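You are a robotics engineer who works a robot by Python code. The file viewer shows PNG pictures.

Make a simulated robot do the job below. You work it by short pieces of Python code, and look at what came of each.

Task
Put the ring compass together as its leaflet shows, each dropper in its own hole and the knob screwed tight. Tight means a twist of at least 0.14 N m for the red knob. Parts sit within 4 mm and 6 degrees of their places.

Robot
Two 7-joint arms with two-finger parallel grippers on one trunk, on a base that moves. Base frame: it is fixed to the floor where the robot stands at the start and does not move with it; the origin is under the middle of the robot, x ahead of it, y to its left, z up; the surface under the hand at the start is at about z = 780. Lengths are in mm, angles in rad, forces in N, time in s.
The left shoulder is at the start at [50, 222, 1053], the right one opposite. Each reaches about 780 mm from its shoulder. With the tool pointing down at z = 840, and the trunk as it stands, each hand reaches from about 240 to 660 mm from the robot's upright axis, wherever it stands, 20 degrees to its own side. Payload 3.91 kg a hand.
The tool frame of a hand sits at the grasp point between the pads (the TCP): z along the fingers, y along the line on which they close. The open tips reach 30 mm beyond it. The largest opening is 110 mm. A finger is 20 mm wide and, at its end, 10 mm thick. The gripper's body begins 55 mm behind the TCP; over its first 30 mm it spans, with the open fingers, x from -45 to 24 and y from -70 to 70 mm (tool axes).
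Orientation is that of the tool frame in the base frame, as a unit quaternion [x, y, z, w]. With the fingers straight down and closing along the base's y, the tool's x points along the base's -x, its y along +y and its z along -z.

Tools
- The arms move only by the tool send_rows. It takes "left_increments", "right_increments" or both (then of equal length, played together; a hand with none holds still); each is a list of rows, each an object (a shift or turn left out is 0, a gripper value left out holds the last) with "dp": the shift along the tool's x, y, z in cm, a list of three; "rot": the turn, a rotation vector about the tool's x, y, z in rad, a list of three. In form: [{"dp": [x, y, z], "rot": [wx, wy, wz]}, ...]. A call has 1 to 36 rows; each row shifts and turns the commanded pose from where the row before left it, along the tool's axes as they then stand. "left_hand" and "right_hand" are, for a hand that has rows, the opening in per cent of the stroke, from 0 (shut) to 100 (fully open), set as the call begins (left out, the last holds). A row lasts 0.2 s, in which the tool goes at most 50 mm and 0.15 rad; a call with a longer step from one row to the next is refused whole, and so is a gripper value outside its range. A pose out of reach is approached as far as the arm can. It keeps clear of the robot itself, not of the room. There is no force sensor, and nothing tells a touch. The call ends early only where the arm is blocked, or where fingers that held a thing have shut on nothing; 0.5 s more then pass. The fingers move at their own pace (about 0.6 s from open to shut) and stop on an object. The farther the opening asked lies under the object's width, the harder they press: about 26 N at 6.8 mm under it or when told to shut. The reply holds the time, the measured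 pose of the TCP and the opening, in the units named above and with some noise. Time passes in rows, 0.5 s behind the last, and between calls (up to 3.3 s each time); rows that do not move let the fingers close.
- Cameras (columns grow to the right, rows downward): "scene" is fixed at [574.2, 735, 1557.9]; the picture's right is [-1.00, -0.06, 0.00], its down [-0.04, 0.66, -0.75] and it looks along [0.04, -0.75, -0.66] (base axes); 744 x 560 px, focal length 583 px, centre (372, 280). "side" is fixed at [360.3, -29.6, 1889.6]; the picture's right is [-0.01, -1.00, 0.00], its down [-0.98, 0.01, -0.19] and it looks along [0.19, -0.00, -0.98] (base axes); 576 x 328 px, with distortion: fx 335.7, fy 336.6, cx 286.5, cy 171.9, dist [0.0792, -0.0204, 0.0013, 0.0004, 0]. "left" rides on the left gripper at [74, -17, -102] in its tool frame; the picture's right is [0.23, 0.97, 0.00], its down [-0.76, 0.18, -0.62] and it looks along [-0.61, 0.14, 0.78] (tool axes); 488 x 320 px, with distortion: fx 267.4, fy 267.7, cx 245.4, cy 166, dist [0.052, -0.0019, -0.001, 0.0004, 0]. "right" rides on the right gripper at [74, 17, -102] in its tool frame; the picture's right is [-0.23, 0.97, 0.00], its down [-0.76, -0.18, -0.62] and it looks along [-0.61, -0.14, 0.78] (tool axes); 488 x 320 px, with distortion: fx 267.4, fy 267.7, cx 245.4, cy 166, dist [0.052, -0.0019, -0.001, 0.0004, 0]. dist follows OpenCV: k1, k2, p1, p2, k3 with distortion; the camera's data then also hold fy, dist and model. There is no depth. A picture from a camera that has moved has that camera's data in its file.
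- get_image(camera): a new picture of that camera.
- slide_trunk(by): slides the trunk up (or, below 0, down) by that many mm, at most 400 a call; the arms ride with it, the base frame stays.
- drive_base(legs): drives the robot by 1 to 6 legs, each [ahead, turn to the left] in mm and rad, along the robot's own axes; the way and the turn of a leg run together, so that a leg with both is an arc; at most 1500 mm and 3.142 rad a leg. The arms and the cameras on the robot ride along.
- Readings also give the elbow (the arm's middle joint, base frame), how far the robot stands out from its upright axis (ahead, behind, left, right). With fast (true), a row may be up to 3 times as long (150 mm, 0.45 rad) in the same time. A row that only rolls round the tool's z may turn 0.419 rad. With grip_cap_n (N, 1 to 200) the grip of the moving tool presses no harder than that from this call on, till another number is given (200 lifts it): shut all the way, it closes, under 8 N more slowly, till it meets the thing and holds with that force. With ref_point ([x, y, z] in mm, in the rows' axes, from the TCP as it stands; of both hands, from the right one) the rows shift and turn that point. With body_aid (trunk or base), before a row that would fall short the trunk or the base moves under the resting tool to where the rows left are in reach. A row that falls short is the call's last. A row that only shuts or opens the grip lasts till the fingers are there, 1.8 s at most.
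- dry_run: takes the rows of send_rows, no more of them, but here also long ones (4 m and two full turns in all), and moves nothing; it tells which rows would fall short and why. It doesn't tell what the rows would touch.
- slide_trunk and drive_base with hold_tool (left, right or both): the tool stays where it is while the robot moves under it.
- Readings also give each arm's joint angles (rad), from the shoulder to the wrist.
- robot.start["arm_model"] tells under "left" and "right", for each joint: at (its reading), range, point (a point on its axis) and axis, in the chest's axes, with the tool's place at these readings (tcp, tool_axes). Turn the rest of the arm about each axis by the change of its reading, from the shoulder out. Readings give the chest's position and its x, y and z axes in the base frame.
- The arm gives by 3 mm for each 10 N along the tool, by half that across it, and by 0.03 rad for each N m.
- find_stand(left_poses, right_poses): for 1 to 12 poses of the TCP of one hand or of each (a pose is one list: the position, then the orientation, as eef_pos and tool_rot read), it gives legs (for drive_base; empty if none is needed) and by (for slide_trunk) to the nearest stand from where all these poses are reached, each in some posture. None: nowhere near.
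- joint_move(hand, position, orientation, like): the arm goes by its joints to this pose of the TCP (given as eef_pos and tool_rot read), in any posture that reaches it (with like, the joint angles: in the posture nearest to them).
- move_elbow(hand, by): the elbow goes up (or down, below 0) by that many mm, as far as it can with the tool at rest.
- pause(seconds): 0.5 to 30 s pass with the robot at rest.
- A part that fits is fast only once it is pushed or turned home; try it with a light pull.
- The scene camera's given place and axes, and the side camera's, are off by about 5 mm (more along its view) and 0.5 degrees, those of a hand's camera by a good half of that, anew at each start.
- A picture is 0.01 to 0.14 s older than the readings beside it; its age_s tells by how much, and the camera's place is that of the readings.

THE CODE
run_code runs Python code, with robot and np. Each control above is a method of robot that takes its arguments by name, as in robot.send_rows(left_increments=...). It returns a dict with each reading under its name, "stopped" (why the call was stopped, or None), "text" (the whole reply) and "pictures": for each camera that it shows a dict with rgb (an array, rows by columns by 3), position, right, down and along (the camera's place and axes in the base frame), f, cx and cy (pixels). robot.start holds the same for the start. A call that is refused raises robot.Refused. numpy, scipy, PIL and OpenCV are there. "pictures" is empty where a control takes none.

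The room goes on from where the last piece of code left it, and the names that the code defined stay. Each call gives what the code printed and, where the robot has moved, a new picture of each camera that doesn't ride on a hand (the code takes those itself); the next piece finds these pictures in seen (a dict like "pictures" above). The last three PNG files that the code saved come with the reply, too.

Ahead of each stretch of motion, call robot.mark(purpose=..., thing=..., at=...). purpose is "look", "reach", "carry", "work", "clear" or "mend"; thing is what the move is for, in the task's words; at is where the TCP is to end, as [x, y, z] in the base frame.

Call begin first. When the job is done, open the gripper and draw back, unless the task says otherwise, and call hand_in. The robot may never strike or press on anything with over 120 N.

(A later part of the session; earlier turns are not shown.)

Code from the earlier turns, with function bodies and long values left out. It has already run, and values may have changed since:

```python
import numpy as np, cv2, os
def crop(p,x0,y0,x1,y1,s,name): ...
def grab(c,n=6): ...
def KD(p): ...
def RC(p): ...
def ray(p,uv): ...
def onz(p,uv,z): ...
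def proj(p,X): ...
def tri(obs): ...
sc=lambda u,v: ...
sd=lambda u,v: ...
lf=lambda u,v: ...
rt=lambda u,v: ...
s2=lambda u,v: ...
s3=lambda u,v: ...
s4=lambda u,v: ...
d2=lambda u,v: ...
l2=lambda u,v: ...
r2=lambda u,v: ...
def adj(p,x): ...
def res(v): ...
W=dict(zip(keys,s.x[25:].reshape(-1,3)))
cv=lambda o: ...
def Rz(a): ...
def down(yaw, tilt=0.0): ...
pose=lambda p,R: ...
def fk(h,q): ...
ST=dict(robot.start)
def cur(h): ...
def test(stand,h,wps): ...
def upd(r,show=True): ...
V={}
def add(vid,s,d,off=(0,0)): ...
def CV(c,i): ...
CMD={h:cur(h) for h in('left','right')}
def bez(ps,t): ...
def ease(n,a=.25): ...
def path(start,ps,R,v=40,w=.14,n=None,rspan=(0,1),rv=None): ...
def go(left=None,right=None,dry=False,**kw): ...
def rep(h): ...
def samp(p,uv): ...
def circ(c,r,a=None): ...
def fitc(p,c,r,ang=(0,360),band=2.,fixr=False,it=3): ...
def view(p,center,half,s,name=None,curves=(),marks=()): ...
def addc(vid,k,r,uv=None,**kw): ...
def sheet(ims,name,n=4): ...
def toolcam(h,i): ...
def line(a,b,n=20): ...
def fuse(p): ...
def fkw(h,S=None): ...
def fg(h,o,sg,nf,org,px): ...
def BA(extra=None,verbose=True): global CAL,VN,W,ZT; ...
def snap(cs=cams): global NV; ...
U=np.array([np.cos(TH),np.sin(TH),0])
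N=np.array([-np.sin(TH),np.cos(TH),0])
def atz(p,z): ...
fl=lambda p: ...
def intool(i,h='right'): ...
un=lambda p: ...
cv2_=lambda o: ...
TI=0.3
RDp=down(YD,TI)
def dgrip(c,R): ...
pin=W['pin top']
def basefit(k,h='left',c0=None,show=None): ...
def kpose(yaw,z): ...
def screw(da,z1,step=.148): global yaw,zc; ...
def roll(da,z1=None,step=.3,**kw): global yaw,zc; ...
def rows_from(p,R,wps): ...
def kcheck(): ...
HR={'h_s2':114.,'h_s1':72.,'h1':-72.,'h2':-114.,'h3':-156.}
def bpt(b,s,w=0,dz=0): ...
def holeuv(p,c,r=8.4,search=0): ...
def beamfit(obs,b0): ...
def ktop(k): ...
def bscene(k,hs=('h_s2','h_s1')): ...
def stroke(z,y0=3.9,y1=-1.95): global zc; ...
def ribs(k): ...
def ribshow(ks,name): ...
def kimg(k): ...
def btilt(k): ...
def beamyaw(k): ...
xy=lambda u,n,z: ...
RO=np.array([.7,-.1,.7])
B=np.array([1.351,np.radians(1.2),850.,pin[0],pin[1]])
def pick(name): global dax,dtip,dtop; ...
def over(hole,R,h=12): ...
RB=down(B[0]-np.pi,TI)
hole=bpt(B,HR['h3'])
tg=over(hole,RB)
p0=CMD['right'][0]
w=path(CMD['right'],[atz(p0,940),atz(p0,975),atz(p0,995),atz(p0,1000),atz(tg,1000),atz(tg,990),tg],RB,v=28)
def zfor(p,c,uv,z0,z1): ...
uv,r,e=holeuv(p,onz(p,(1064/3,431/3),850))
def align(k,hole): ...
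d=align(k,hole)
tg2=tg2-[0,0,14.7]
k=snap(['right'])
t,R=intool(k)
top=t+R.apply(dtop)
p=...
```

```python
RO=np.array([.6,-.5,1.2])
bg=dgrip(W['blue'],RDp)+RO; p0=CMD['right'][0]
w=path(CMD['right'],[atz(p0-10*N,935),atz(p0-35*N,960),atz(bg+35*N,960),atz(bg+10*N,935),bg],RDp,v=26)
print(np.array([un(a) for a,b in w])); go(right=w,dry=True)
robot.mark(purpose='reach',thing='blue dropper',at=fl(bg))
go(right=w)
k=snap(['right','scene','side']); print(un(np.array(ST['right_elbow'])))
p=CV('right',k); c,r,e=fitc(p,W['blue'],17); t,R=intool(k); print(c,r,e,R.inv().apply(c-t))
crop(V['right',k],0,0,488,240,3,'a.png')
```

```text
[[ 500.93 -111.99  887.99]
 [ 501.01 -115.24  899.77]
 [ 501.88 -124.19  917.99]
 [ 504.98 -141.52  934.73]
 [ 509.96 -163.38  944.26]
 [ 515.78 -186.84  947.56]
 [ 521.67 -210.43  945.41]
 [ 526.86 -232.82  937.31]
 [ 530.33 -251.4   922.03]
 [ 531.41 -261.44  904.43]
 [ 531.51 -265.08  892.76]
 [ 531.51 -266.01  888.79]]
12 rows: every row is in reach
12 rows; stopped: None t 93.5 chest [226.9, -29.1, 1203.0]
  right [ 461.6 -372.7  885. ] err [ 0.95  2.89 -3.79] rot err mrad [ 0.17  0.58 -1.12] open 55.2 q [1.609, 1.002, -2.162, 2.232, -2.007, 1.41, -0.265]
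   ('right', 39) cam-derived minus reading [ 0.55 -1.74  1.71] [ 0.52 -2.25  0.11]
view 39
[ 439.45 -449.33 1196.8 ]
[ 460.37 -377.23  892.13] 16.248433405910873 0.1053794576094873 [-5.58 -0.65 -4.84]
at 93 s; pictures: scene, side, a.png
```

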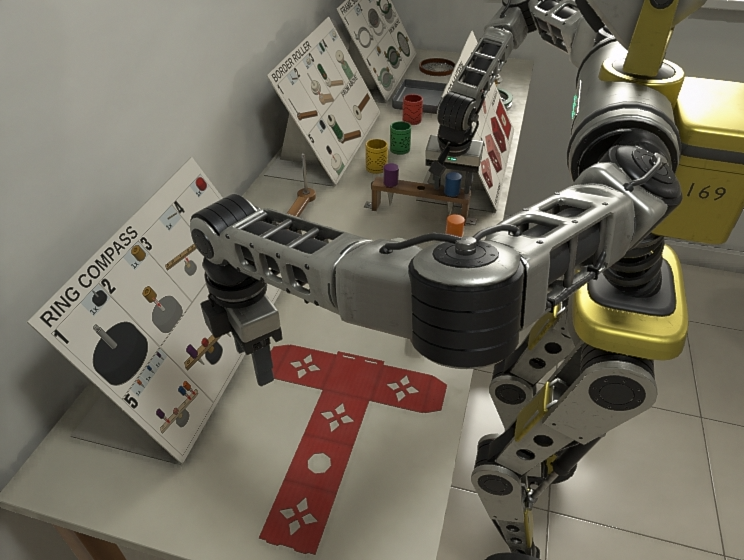

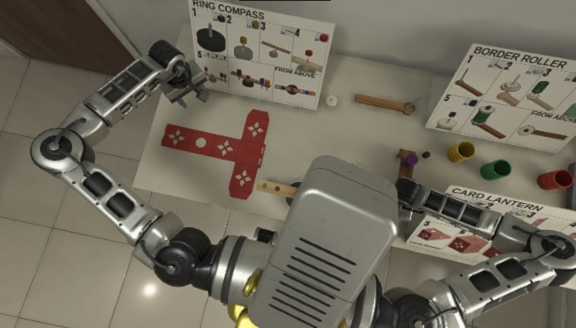

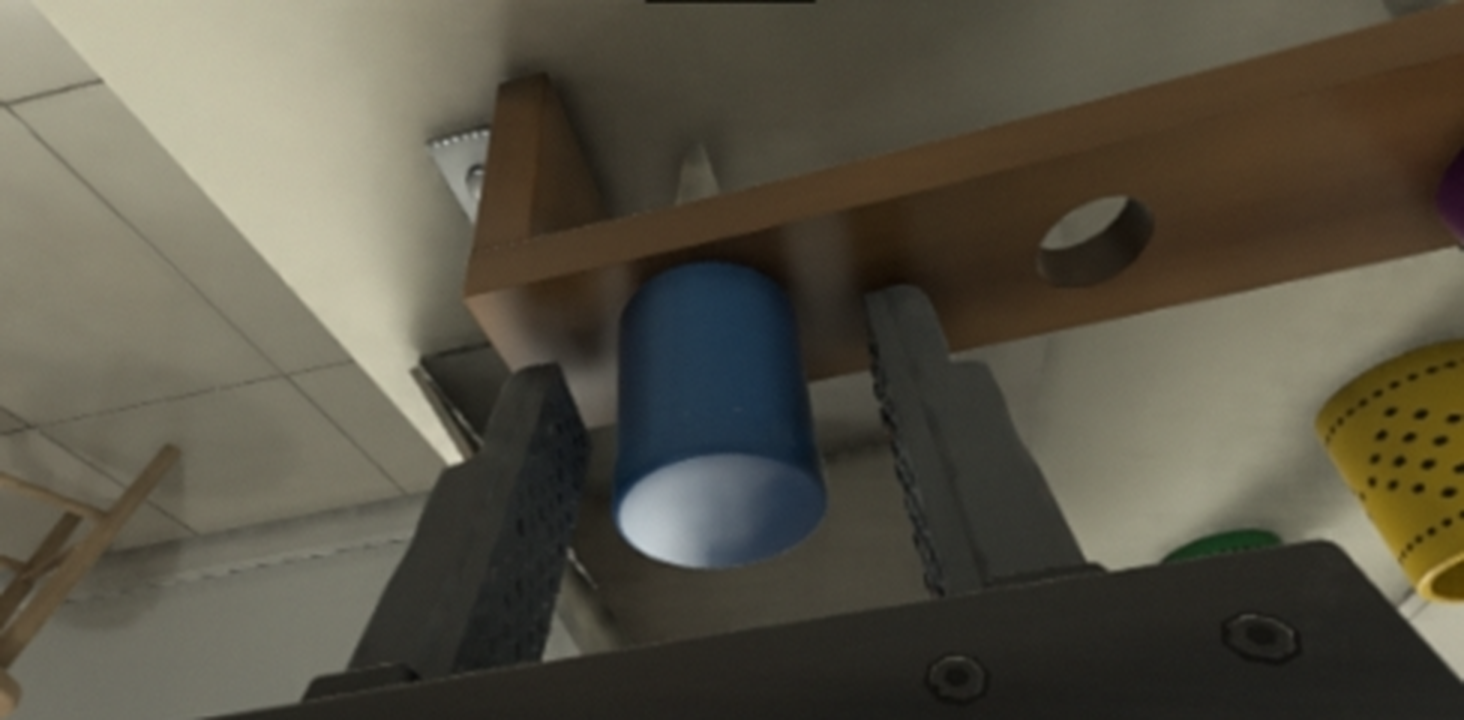

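```python
kp=pick('blue')
assert 28<ST['right_opening']<37
RO=np.array([1.2,-.5,1.5])
hole=bpt(B,HR['h2']); tg=over(hole,RB,13); p0=CMD['right'][0]; print(hole,tg)
w=path(CMD['right'],[atz(p0,940),atz(p0,975),atz(p0,995),atz(p0,1005),atz(tg+45*U,1005),atz(tg+25*U+8*N,1000),atz(tg,985),tg],RB,v=28)
tips=np.array([a+b.apply(dtip) for a,b in w]); oc=bpt(B,HR['h3'])
T=np.vstack([np.linspace(a,b,8) for a,b in zip(tips[:-1],tips[1:])]); cl=np.hypot(np.maximum(np.linalg.norm((T-oc)[:,:2],axis=1)-17.3,0),np.maximum(T[:,2]-890,0)); print(np.array([un(a) for a in tips]),cl.min())
assert cl.min()>14
robot.mark(purpose='carry',thing='blue dropper',at=fl(tg-[0,0,75]))
go(right=w)
k=snap(['right','scene']); t,R=intool(k); p=CV('right',k); d=align(k,hole)
crop(V['right',k],0,0,488,240,3,'a.png'); view(p,hole,40,12,'b.png',curves=[circ(hole,8.3)],marks=[t+R.apply(dtip)])
```

```text
1 rows; stopped: None t 95.2 chest [226.8, -29.1, 1203.0]
  right [ 461.6 -372.7  885. ] err [ 0.95  2.89 -3.79] rot err mrad [-0.06  0.39 -2.66] open 34.1 q [1.609, 1.0, -2.162, 2.232, -2.007, 1.41, -0.265]
   ('right', 40) cam-derived minus reading [ 0.68 -1.85  1.61] [ 0.68 -2.29  1.7 ]
view 40
top [ 461.15 -377.39  892.13] 16.22899717522011 0.10342126956770414
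[-6.28  0.   -4.68] [24.71  0.   95.64]
[ 471.38 -181.48  847.61] [ 473.59 -177.43  960.79]
[[ 531.5  -270.67  793.77]
 [ 531.5  -270.67  804.71]
 [ 531.5  -270.62  822.95]
 [ 531.57 -269.54  848.45]
 [ 532.03 -260.44  873.83]
 [ 532.76 -237.78  888.56]
 [ 533.05 -211.29  895.21]
 [ 532.67 -184.13  898.43]
 [ 531.4  -156.84  899.64]
 [ 528.84 -129.61  899.15]
 [ 524.02 -102.85  896.41]
 [ 514.81  -80.52  888.98]
 [ 504.6   -74.03  876.06]
 [ 501.15  -74.39  865.75]
 [ 500.9   -74.46  862.11]] 11.59574302691954
Traceback (most recent call last):
  File "code45", line 9, in <module>
    assert cl.min()>14
           ^^^^^^^^^^^
AssertionError
at 95 s; pictures: scene, side
```

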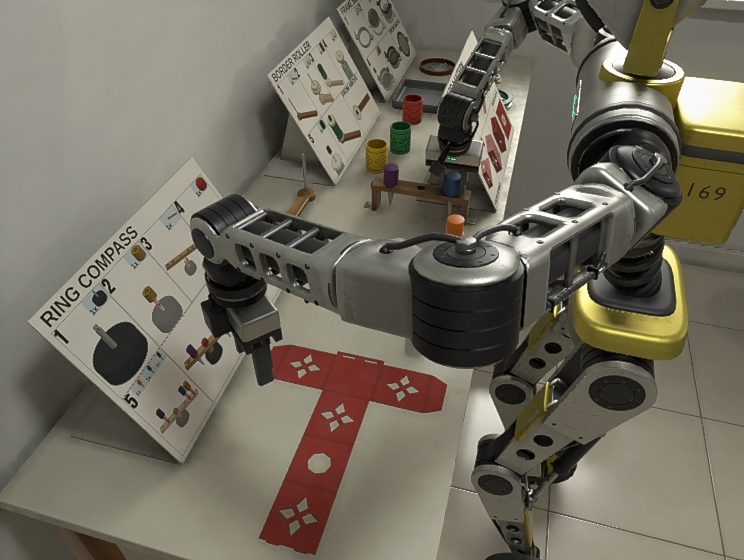

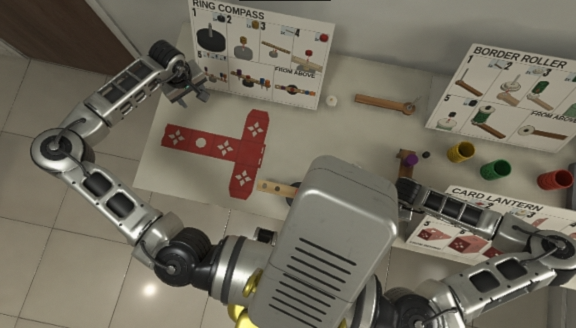

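```python
w=path(CMD['right'],[atz(p0,940),atz(p0,975),atz(p0,1000),atz(p0,1015),atz(tg+55*U,1020),atz(tg+35*U+8*N,1012),atz(tg,990),tg],RB,v=29)
tips=np.array([a+b.apply(dtip) for a,b in w])
T=np.vstack([np.linspace(a,b,8) for a,b in zip(tips[:-1],tips[1:])]); cl=np.hypot(np.maximum(np.linalg.norm((T-oc)[:,:2],axis=1)-17.3,0),np.maximum(T[:,2]-890,0)); print(cl.min())
assert cl.min()>14
robot.mark(purpose='carry',thing='blue dropper',at=fl(tg-[0,0,75]))
go(right=w)
k=snap(['right','scene']); t,R=intool(k); p=CV('right',k); d=align(k,hole)
crop(V['right',k],0,0,488,240,3,'a.png'); view(p,hole,40,12,'b.png',curves=[circ(hole,8.3)],marks=[t+R.apply(dtip)])
```

```text
20.8030350536608
15 rows; stopped: None t 98.5 chest [226.8, -29.2, 1203.0]
  right [ 472.5 -175.5  960.1] err [-1.09  1.93 -0.69] rot err mrad [ 0.17  0.58 -3.82] open 34.2 q [1.691, 0.3, -1.908, 2.19, -1.569, 1.546, 0.272]
   ('right', 41) cam-derived minus reading [-0.39 -1.3   1.11] [ 0.07 -0.87  0.7 ]
view 41
hole [ 470.3  -181.77  847.61] 8.360507869056098 0.1136253763032471 off [ -0.97  -1.1  -71.37] tip off [ -0.95  -1.09 -14.37] t-cmd [-1.29  1.28 -0.13]
b.png origin 191 -4 scale 12
at 99 s; pictures: scene, side, a.png, b.png
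```

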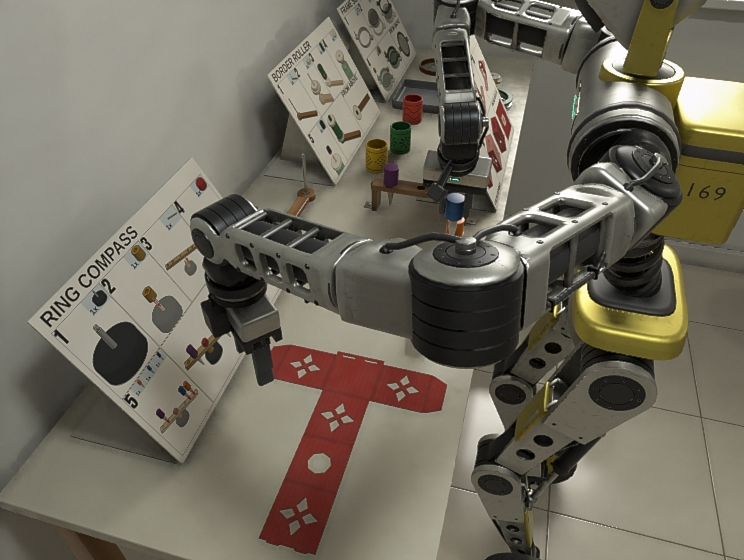

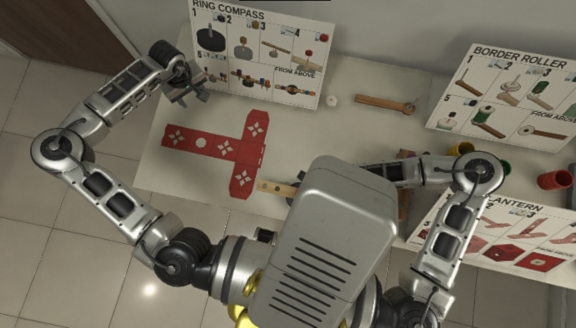

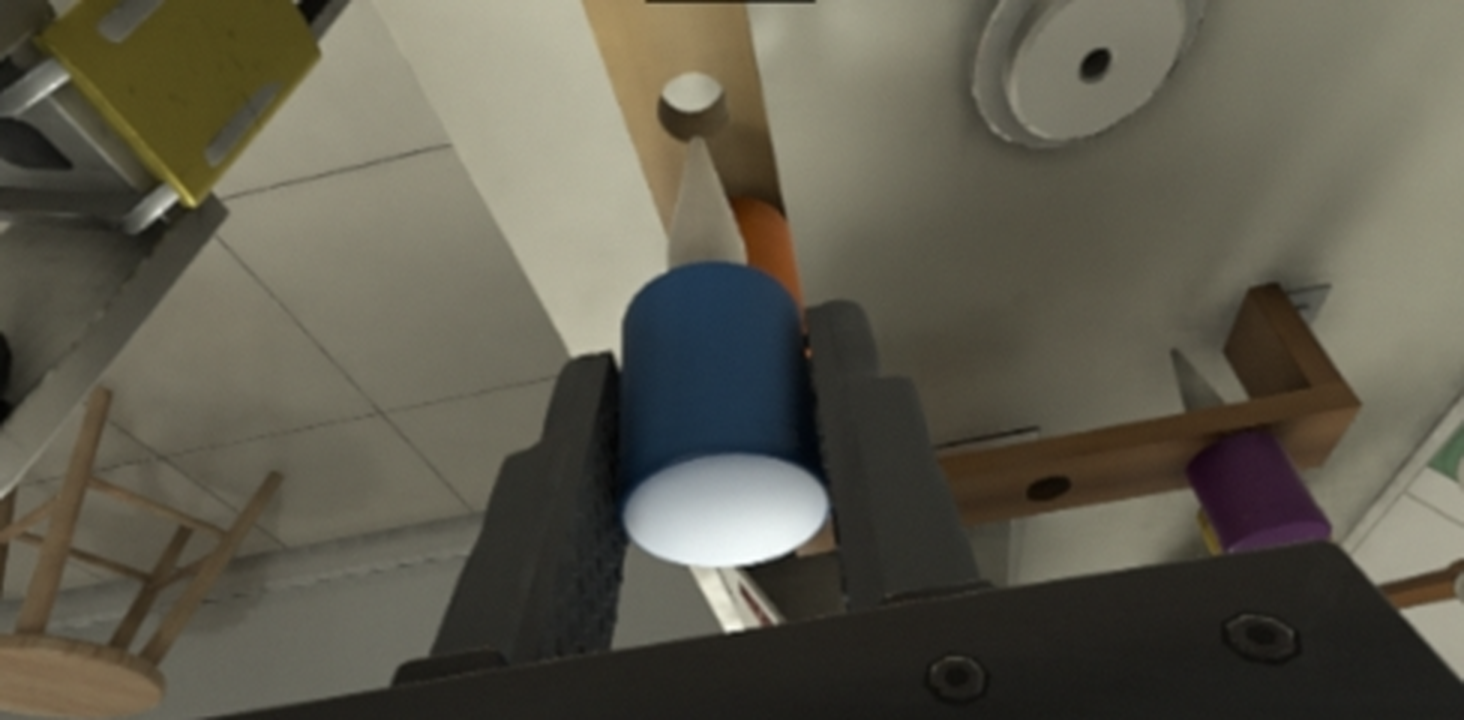

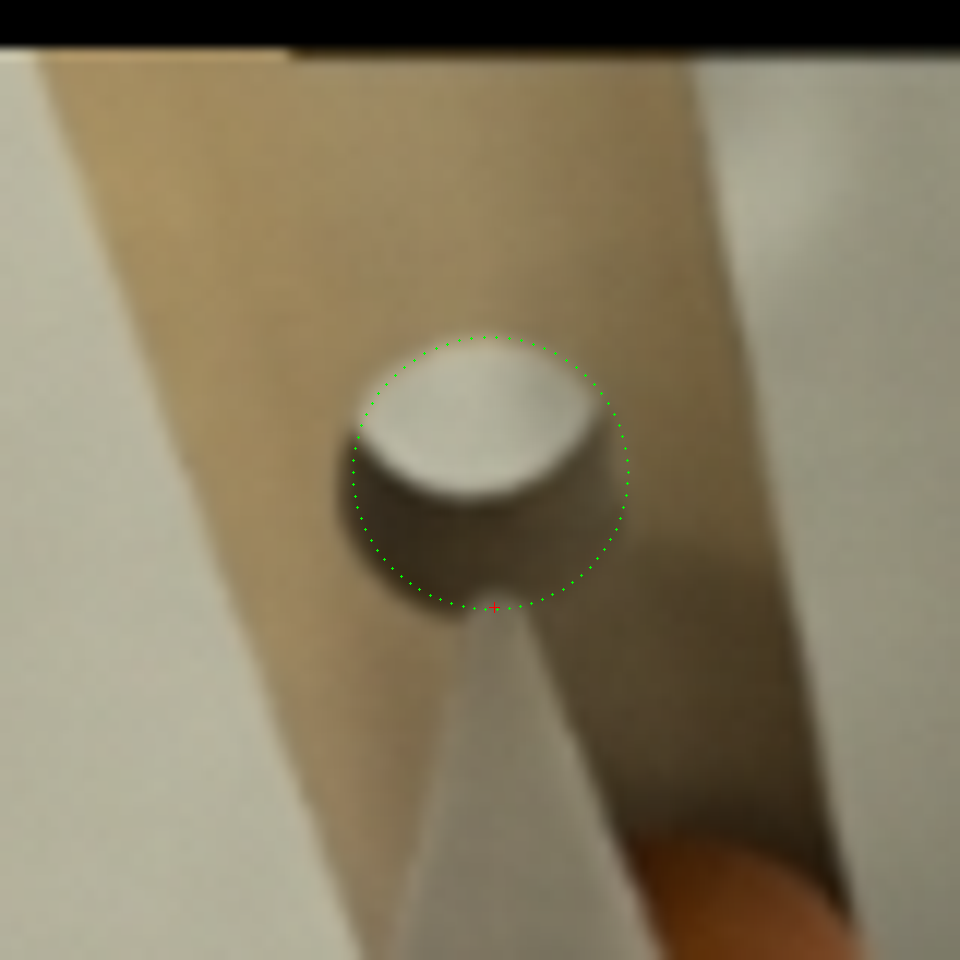

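```python
def seat(name,d,z,R):
    tg2=atz(CMD['right'][0]+[d[0]*.7,d[1]*.6,0],z); print(tg2)
    go(right=path(CMD['right'],[atz(tg2,945),atz(tg2,920),tg2+[0,0,1]],R,v=16)+[(tg2,R)])
    k=snap(['right']); t,R=intool(k); top=t+R.apply(dtop); print('top',top)
    crop(V['right',k],0,0,488,240,3,'a.png')
    if top[2]<hole[2]+45:
        robot.mark(purpose='clear',thing=name+' dropper',at=fl(tg2))
        go(right=[CMD['right']],right_hand=50)
        k=snap(['right','scene']); print(fitc(CV('right',k),top,16.5))
        crop(V['right',k],0,0,488,240,3,'b.png')
    return k
k=seat('blue',d,884.8,RB)
print(fitc(CV('right',k),bpt(B,HR['h1']),8.4),bpt(B,HR['h1']))
```

```text
[ 472.92 -178.09  884.8 ]
8 rows; stopped: None t 100.4 chest [226.8, -29.1, 1203.0]
  right [ 472.5 -178.3  884.3] err [-0.42 -0.21 -0.5 ] rot err mrad [ 0.17  0.58 -3.82] open 34.2 q [1.539, 0.265, -2.053, 2.101, -1.773, 1.454, 0.284]
   ('right', 42) cam-derived minus reading [0.55 0.41 2.57] [ 0.11 -1.67  0.57]
view 42
top [ 471.75 -182.6   891.91]
1 rows; stopped: None t 101.0 chest [226.8, -29.2, 1203.0]
  right [ 472.5 -178.4  884.2] err [-0.42 -0.31 -0.6 ] rot err mrad [ 0.17  0.58 -3.82] open 55.3 q [1.539, 0.265, -2.053, 2.101, -1.773, 1.454, 0.284]
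   ('right', 43) cam-derived minus reading [0.47 0.5  2.58] [ 0.08 -1.65  0.76]
view 43
(array([ 472.96, -179.47,  891.91]), np.float64(15.657985495733364), np.float64(0.11376601636126438))
(array([ 480.7 , -139.95,  848.49]), np.float64(8.557761926642986), np.float64(0.09035816928065543)) [ 480.53 -140.5   848.49]
at 101 s; pictures: scene, side, a.png, b.png
```

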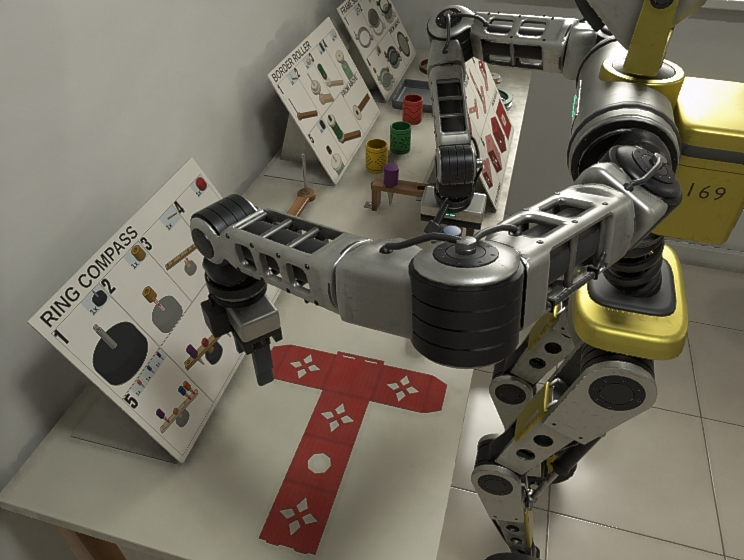

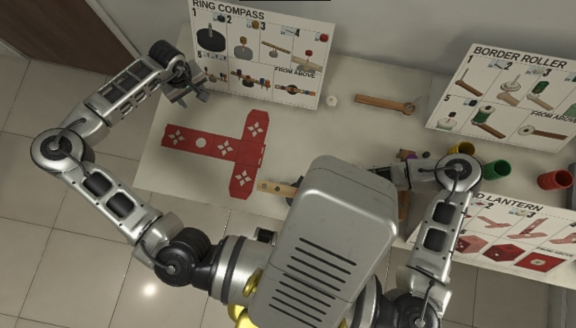

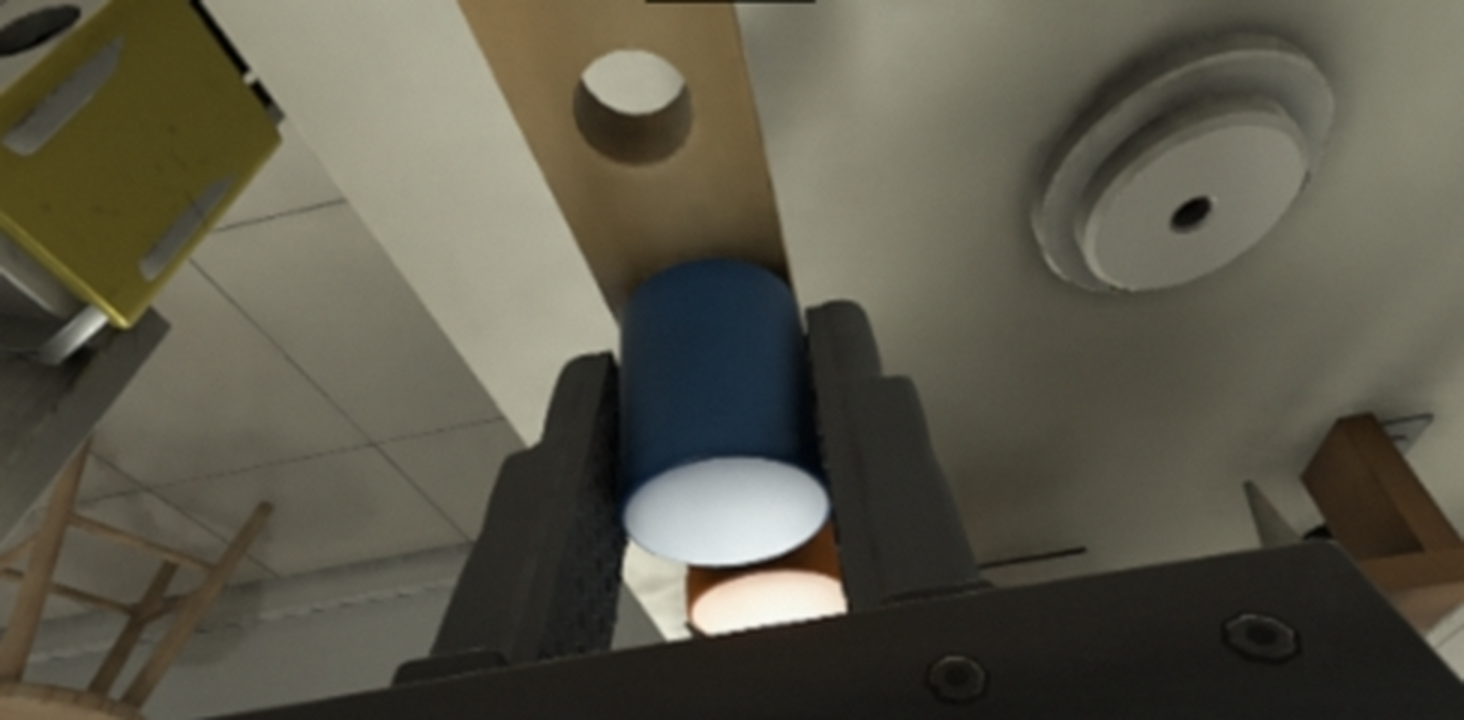

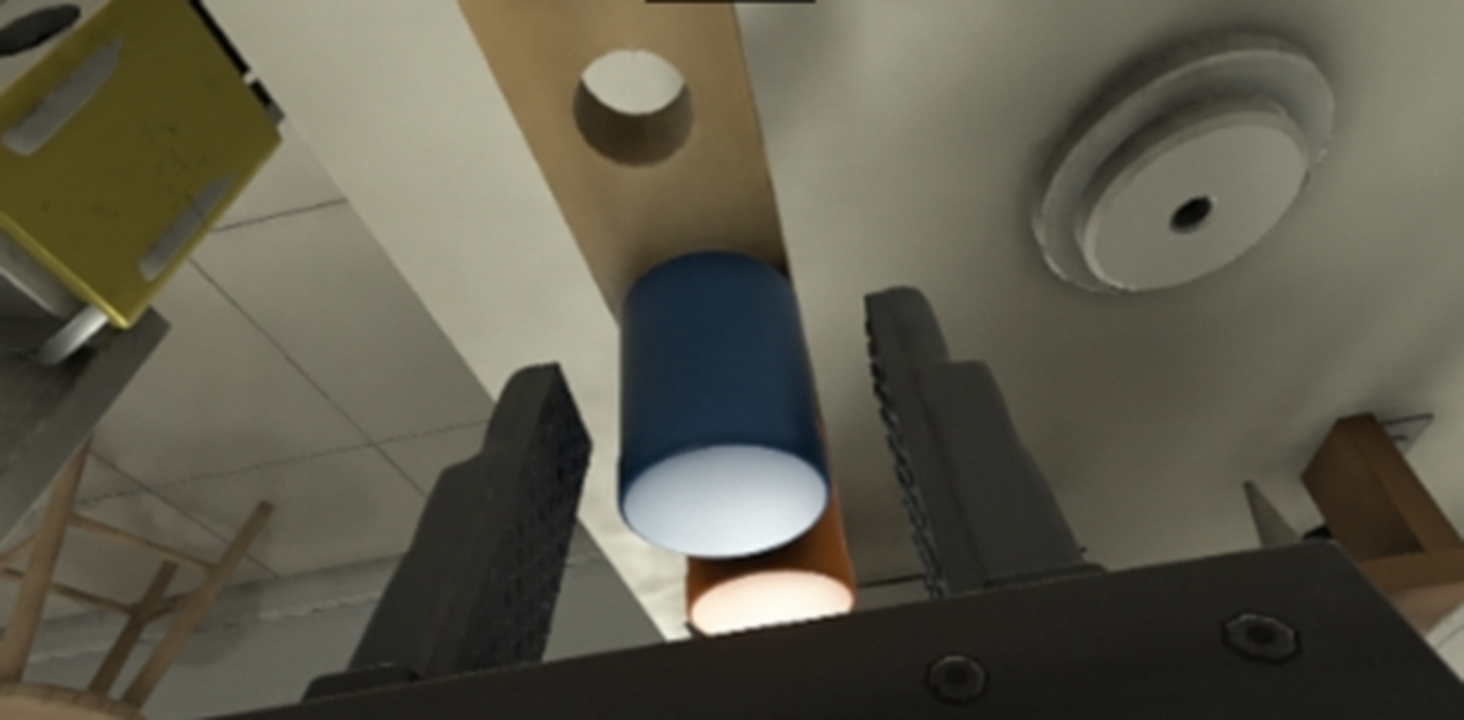

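```python
RO=np.array([0,-.7,1.2])
pg=dgrip(W['purple'],RDp)+RO; p0=CMD['right'][0]
w=path(CMD['right'],[atz(p0,935),atz(p0,960),atz(p0,975),atz(pg+30*N,970),atz(pg+25*N,945),atz(pg+10*N,920),pg],RDp,v=32)
print(np.array([un(a) for a,b in w])); go(right=w,dry=True)
robot.mark(purpose='reach',thing='purple dropper',at=fl(pg))
go(right=w)
k=snap(['right','scene','side']); print(un(np.array(ST['right_elbow'])))
p=CV('right',k); c,r,e=fitc(p,W['purple'],17); t,R=intool(k); print(c,r,e,R.inv().apply(c-t))
crop(V['right',k],0,0,488,240,3,'a.png'); view(CV('side',k),bpt(B,80),30,14,'b.png',curves=[circ(bpt(B,72),8.4),circ(bpt(B,114),8.4)])
```

```text
[[ 500.38  -70.59  888.87]
 [ 500.42  -70.63  901.08]
 [ 501.46  -71.64  921.36]
 [ 512.05  -81.98  944.73]
 [ 532.29 -101.9   955.43]
 [ 553.76 -123.22  959.37]
 [ 575.29 -144.84  960.14]
 [ 596.63 -166.62  958.7 ]
 [ 617.59 -188.53  955.16]
 [ 637.83 -210.54  949.03]
 [ 656.33 -232.44  938.69]
 [ 668.67 -251.22  921.57]
 [ 671.41 -260.89  903.99]
 [ 671.54 -265.21  892.57]
 [ 671.55 -266.49  888.7 ]]
15 rows: every row is in reach
15 rows; stopped: None t 104.3 chest [226.5, -27.5, 1202.3]
  right [ 597.6 -406.1  886.5] err [ 0.4   0.52 -2.2 ] rot err mrad [ 0.17  0.58 -1.12] open 55.3 q [1.63, 0.738, -2.101, 1.674, -1.766, 1.318, -0.602]
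   ('right', 44) cam-derived minus reading [-0.38 -0.71  1.29] [ 1.33 -0.85  0.85]
view 44
[ 496.96 -396.3  1204.9 ]
[ 595.99 -408.67  892.04] 16.270359552541322 0.09597512136984143 [-3.81 -0.9  -3.95]
b.png origin 244 158 scale 14
at 104 s; pictures: scene, side, a.png, b.png
```

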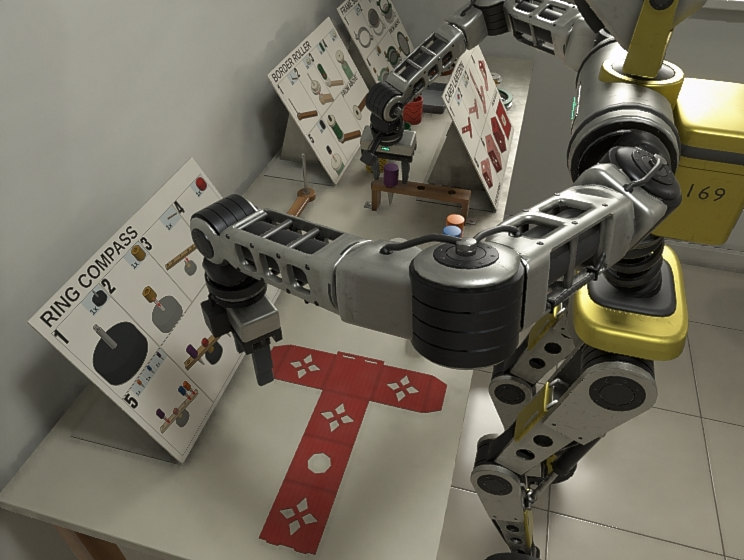

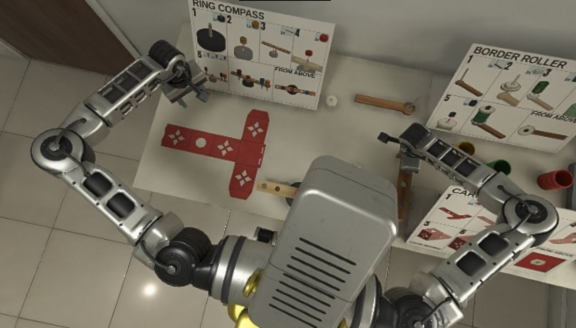

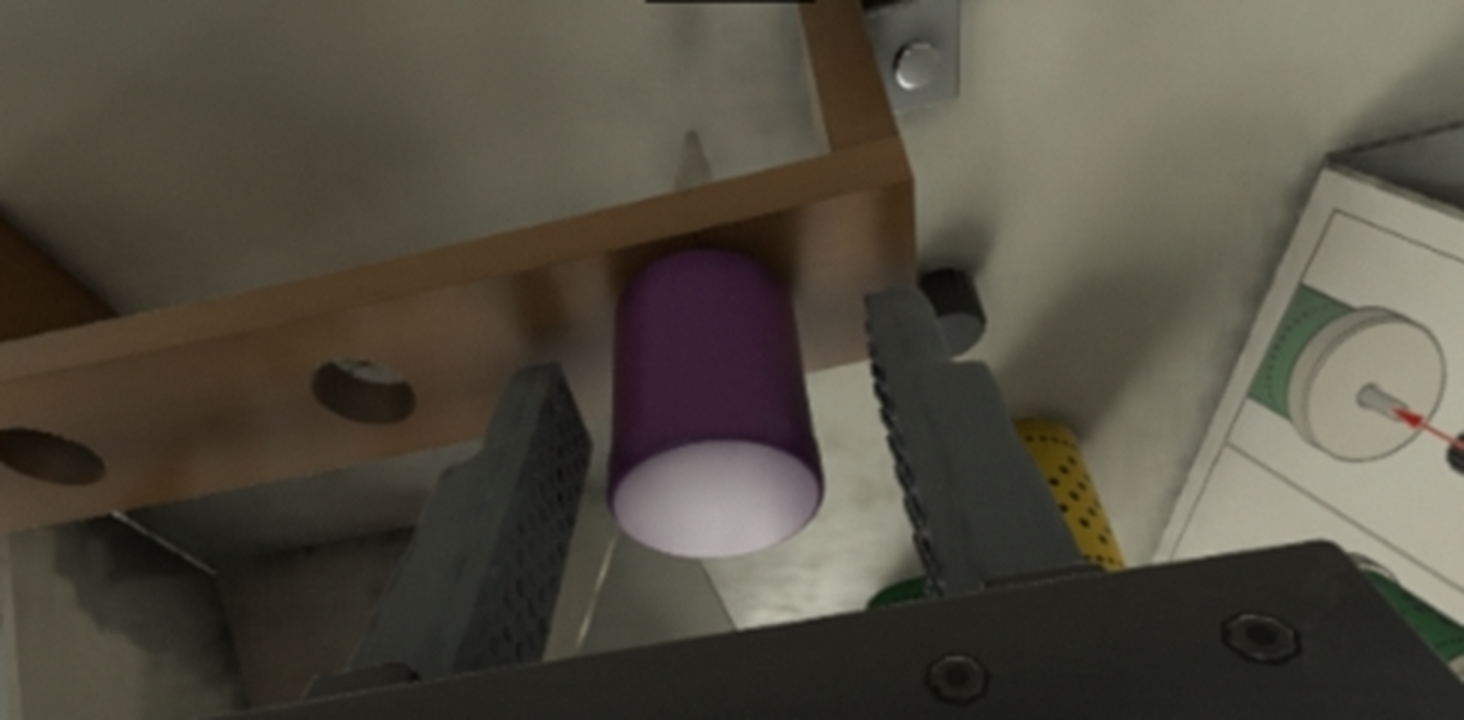

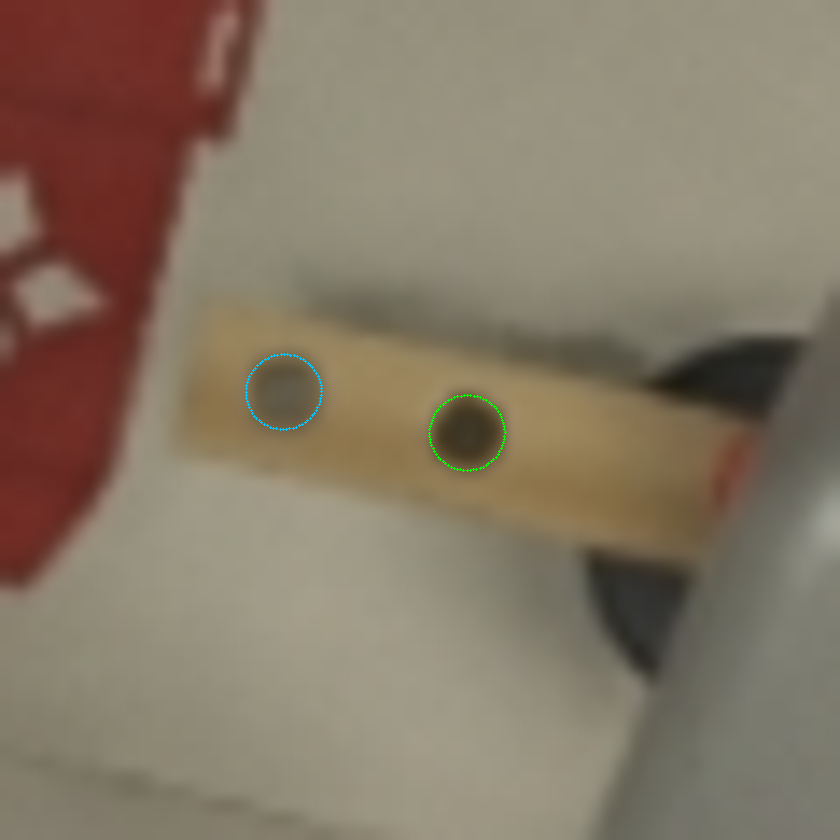

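```python
kp=pick('purple')
assert 28<ST['right_opening']<37
RO=np.array([.7,-.6,1.])
hole=bpt(B,HR['h_s1']); tg=over(hole,RB,13); p0=CMD['right'][0]; print(hole,tg)
w=path(CMD['right'],[atz(p0,935),atz(p0,965),atz(p0,985),atz(p0,1000),atz(p0,1005),atz(tg+60*U-60*N,1005),atz(tg+15*U,1000),atz(tg,990),tg],RB,v=36)
tips=np.array([a+b.apply(dtip) for a,b in w]); print(np.array([un(a) for a in tips]))
dr=robot.dry_run(right_increments=rows_from(*CMD['right'],w+[(atz(tg,888),RB)]))['text']; print(dr)
assert dr.startswith('every row')
robot.mark(purpose='carry',thing='purple dropper',at=fl(tg-[0,0,75]))
go(right=w)
k=snap(['right','scene']); t,R=intool(k); p=CV('right',k); d=align(k,hole)
crop(V['right',k],0,0,488,240,3,'a.png'); view(p,hole,40,12,'b.png',curves=[circ(hole,8.3)],marks=[t+R.apply(dtip)])
```

```text
1 rows; stopped: None t 105.9 chest [226.4, -27.5, 1202.3]
  right [ 597.5 -406.   886.7] err [ 0.3   0.62 -2.  ] rot err mrad [ 0.17  0.58 -1.12] open 34.2 q [1.63, 0.738, -2.101, 1.674, -1.766, 1.318, -0.602]
   ('right', 45) cam-derived minus reading [-0.31 -0.73  1.28] [ 1.18 -1.55  1.09]
view 45
top [ 596.72 -409.03  892.04] 16.31944302193494 0.07289836454288512
[-4.19  0.   -3.63] [26.76  0.   96.71]
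[511.92   0.01 851.51] [513.28   2.35 965.81]
[[ 671.54 -269.5   791.83]
 [ 671.54 -269.5   802.12]
 [ 671.54 -269.5   819.25]
 [ 671.42 -269.16  843.24]
 [ 668.52 -261.11  872.24]
 [ 658.06 -232.78  887.36]
 [ 646.12 -201.22  893.22]
 [ 633.82 -169.38  896.31]
 [ 621.26 -137.55  898.09]
 [ 608.45 -105.77  899.05]
 [ 595.38  -74.09  899.41]
 [ 581.99  -42.54  899.26]
 [ 568.24  -11.16  898.59]
 [ 554.01   19.99  897.31]
 [ 539.11   50.78  895.15]
 [ 524.8    77.89  891.8 ]
 [ 512.63   97.92  886.82]
 [ 503.46  109.34  878.42]
 [ 500.55  111.27  868.93]
 [ 500.4   111.29  865.51]]
every row is in reach
20 rows; stopped: None t 110.3 chest [227.3, -28.6, 1203.4]
  right [512.1   2.5 966.7] err [-1.18  0.15  0.89] rot err mrad [ 2.69 -2.09 -0.67] open 34.2 q [1.674, -0.3, -1.824, 1.585, -1.396, 1.574, 0.253]
   ('right', 46) cam-derived minus reading [-0.22 -3.    0.25] [-1.73  2.01 -3.63]
view 46
hole [511.3   -1.27 851.51] 8.356027755508094 0.07566891702250977 off [ -0.08   0.54 -72.01] tip off [ -0.13   0.48 -15.01] t-cmd [-1.29 -1.35  1.02]
b.png origin 189 -11 scale 12
at 110 s; pictures: scene, side, a.png, b.png
```

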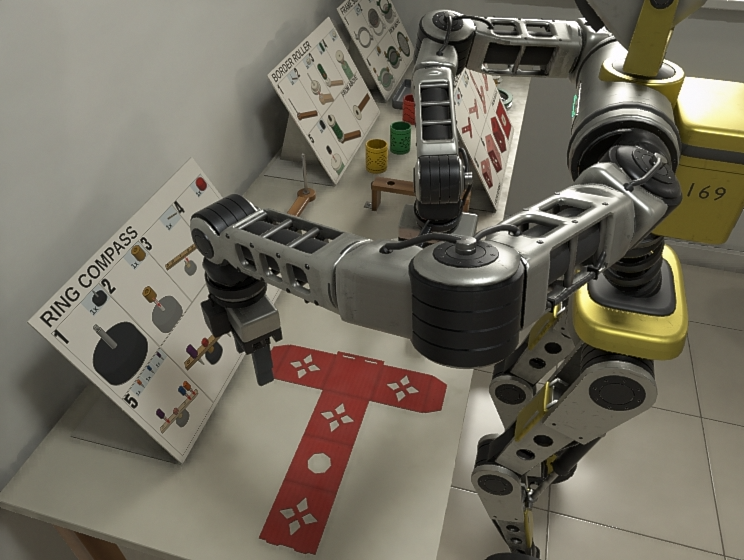

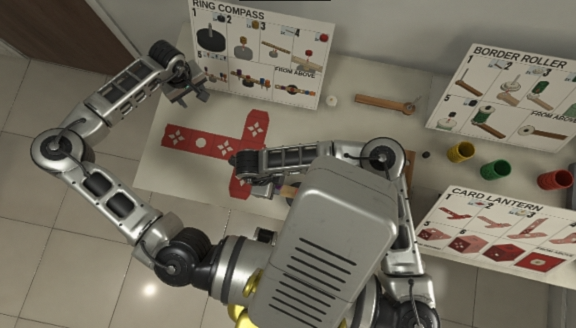

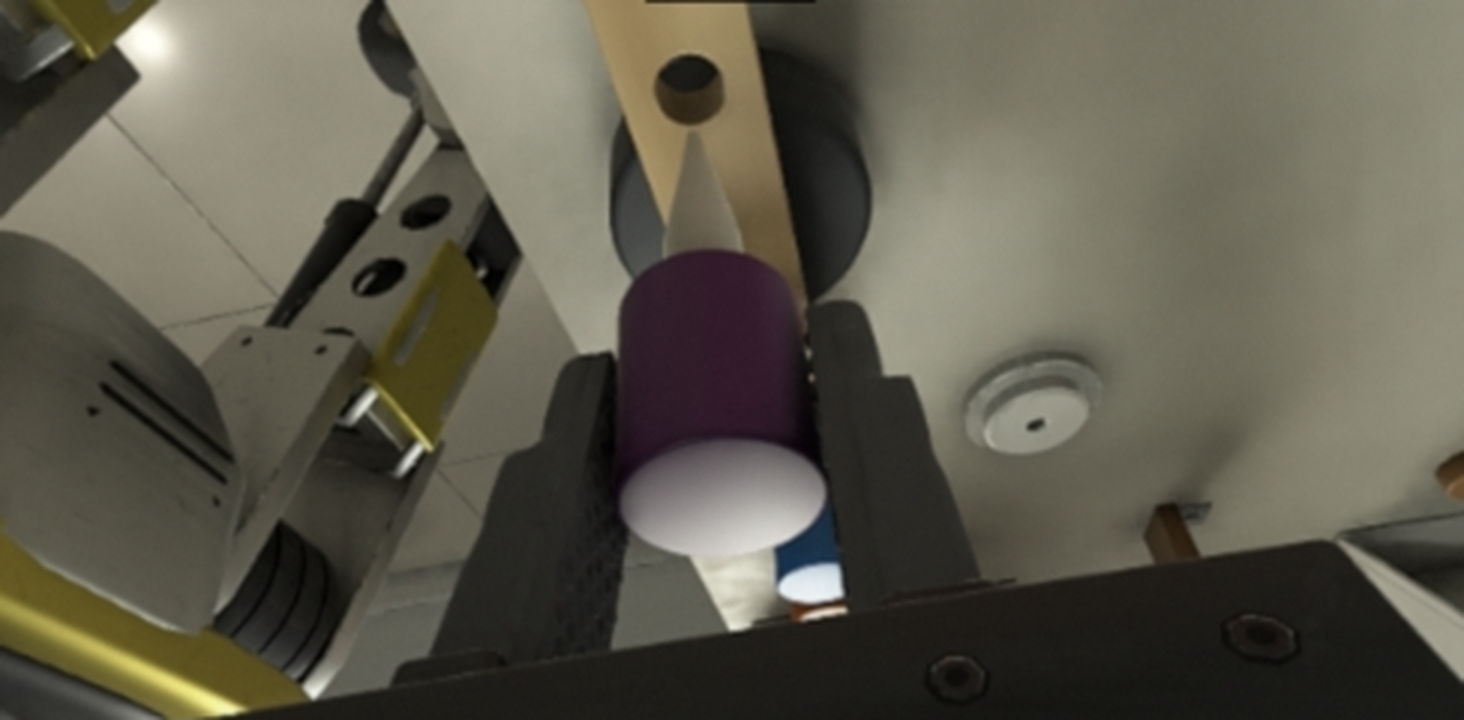

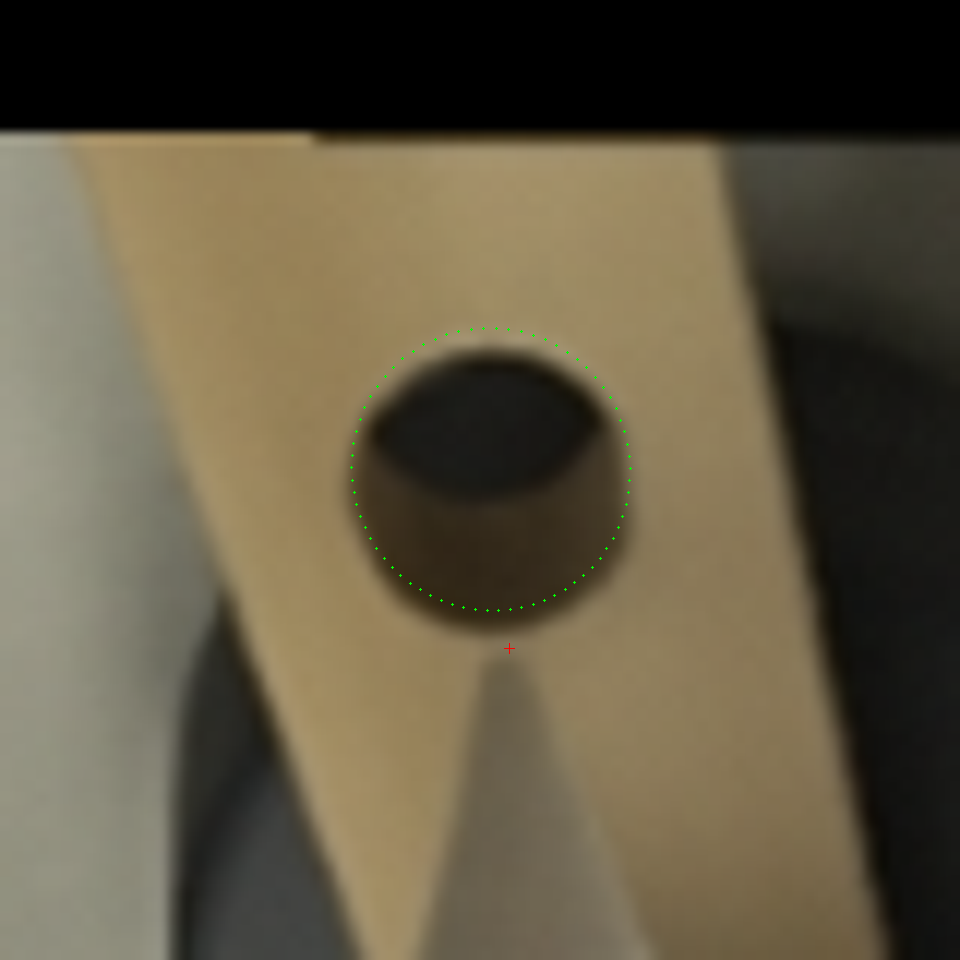

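```python
k=seat('purple',d,888.3,RB)
print(fitc(CV('right',k),bpt(B,HR['h_s2']),8.4),bpt(B,HR['h_s2']))
```

```text
[513.22   2.68 888.3 ]
8 rows; stopped: None t 112.3 chest [226.7, -29.1, 1205.0]
  right [512.4   3.6 888. ] err [-0.82  0.92 -0.3 ] rot err mrad [ 2.69 -2.09 -0.67] open 34.2 q [1.485, -0.339, -1.96, 1.489, -1.552, 1.494, 0.241]
   ('right', 47) cam-derived minus reading [-0.39 -1.24  0.6 ] [-1.91  0.32 -0.37]
view 47
top [511.56   0.11 893.  ]
1 rows; stopped: None t 112.9 chest [226.7, -29.1, 1205.0]
  right [512.4   3.6 887.9] err [-0.82  0.92 -0.4 ] rot err mrad [ 1.46 -0.55 -0.85] open 55.5 q [1.485, -0.339, -1.96, 1.489, -1.552, 1.494, 0.241]
   ('right', 48) cam-derived minus reading [-0.48 -1.17  0.63] [-1.04 -1.41 -0.23]
view 48
(array([510.25,  -2.65, 893.  ]), np.float64(16.671268340090503), np.float64(0.31150277296667284))
(array([520.43,  40.33, 852.39]), np.float64(8.630244405035272), np.float64(0.10566187206660338)) [521.08  40.99 852.39]
at 113 s; pictures: scene, side, a.png, b.png
```

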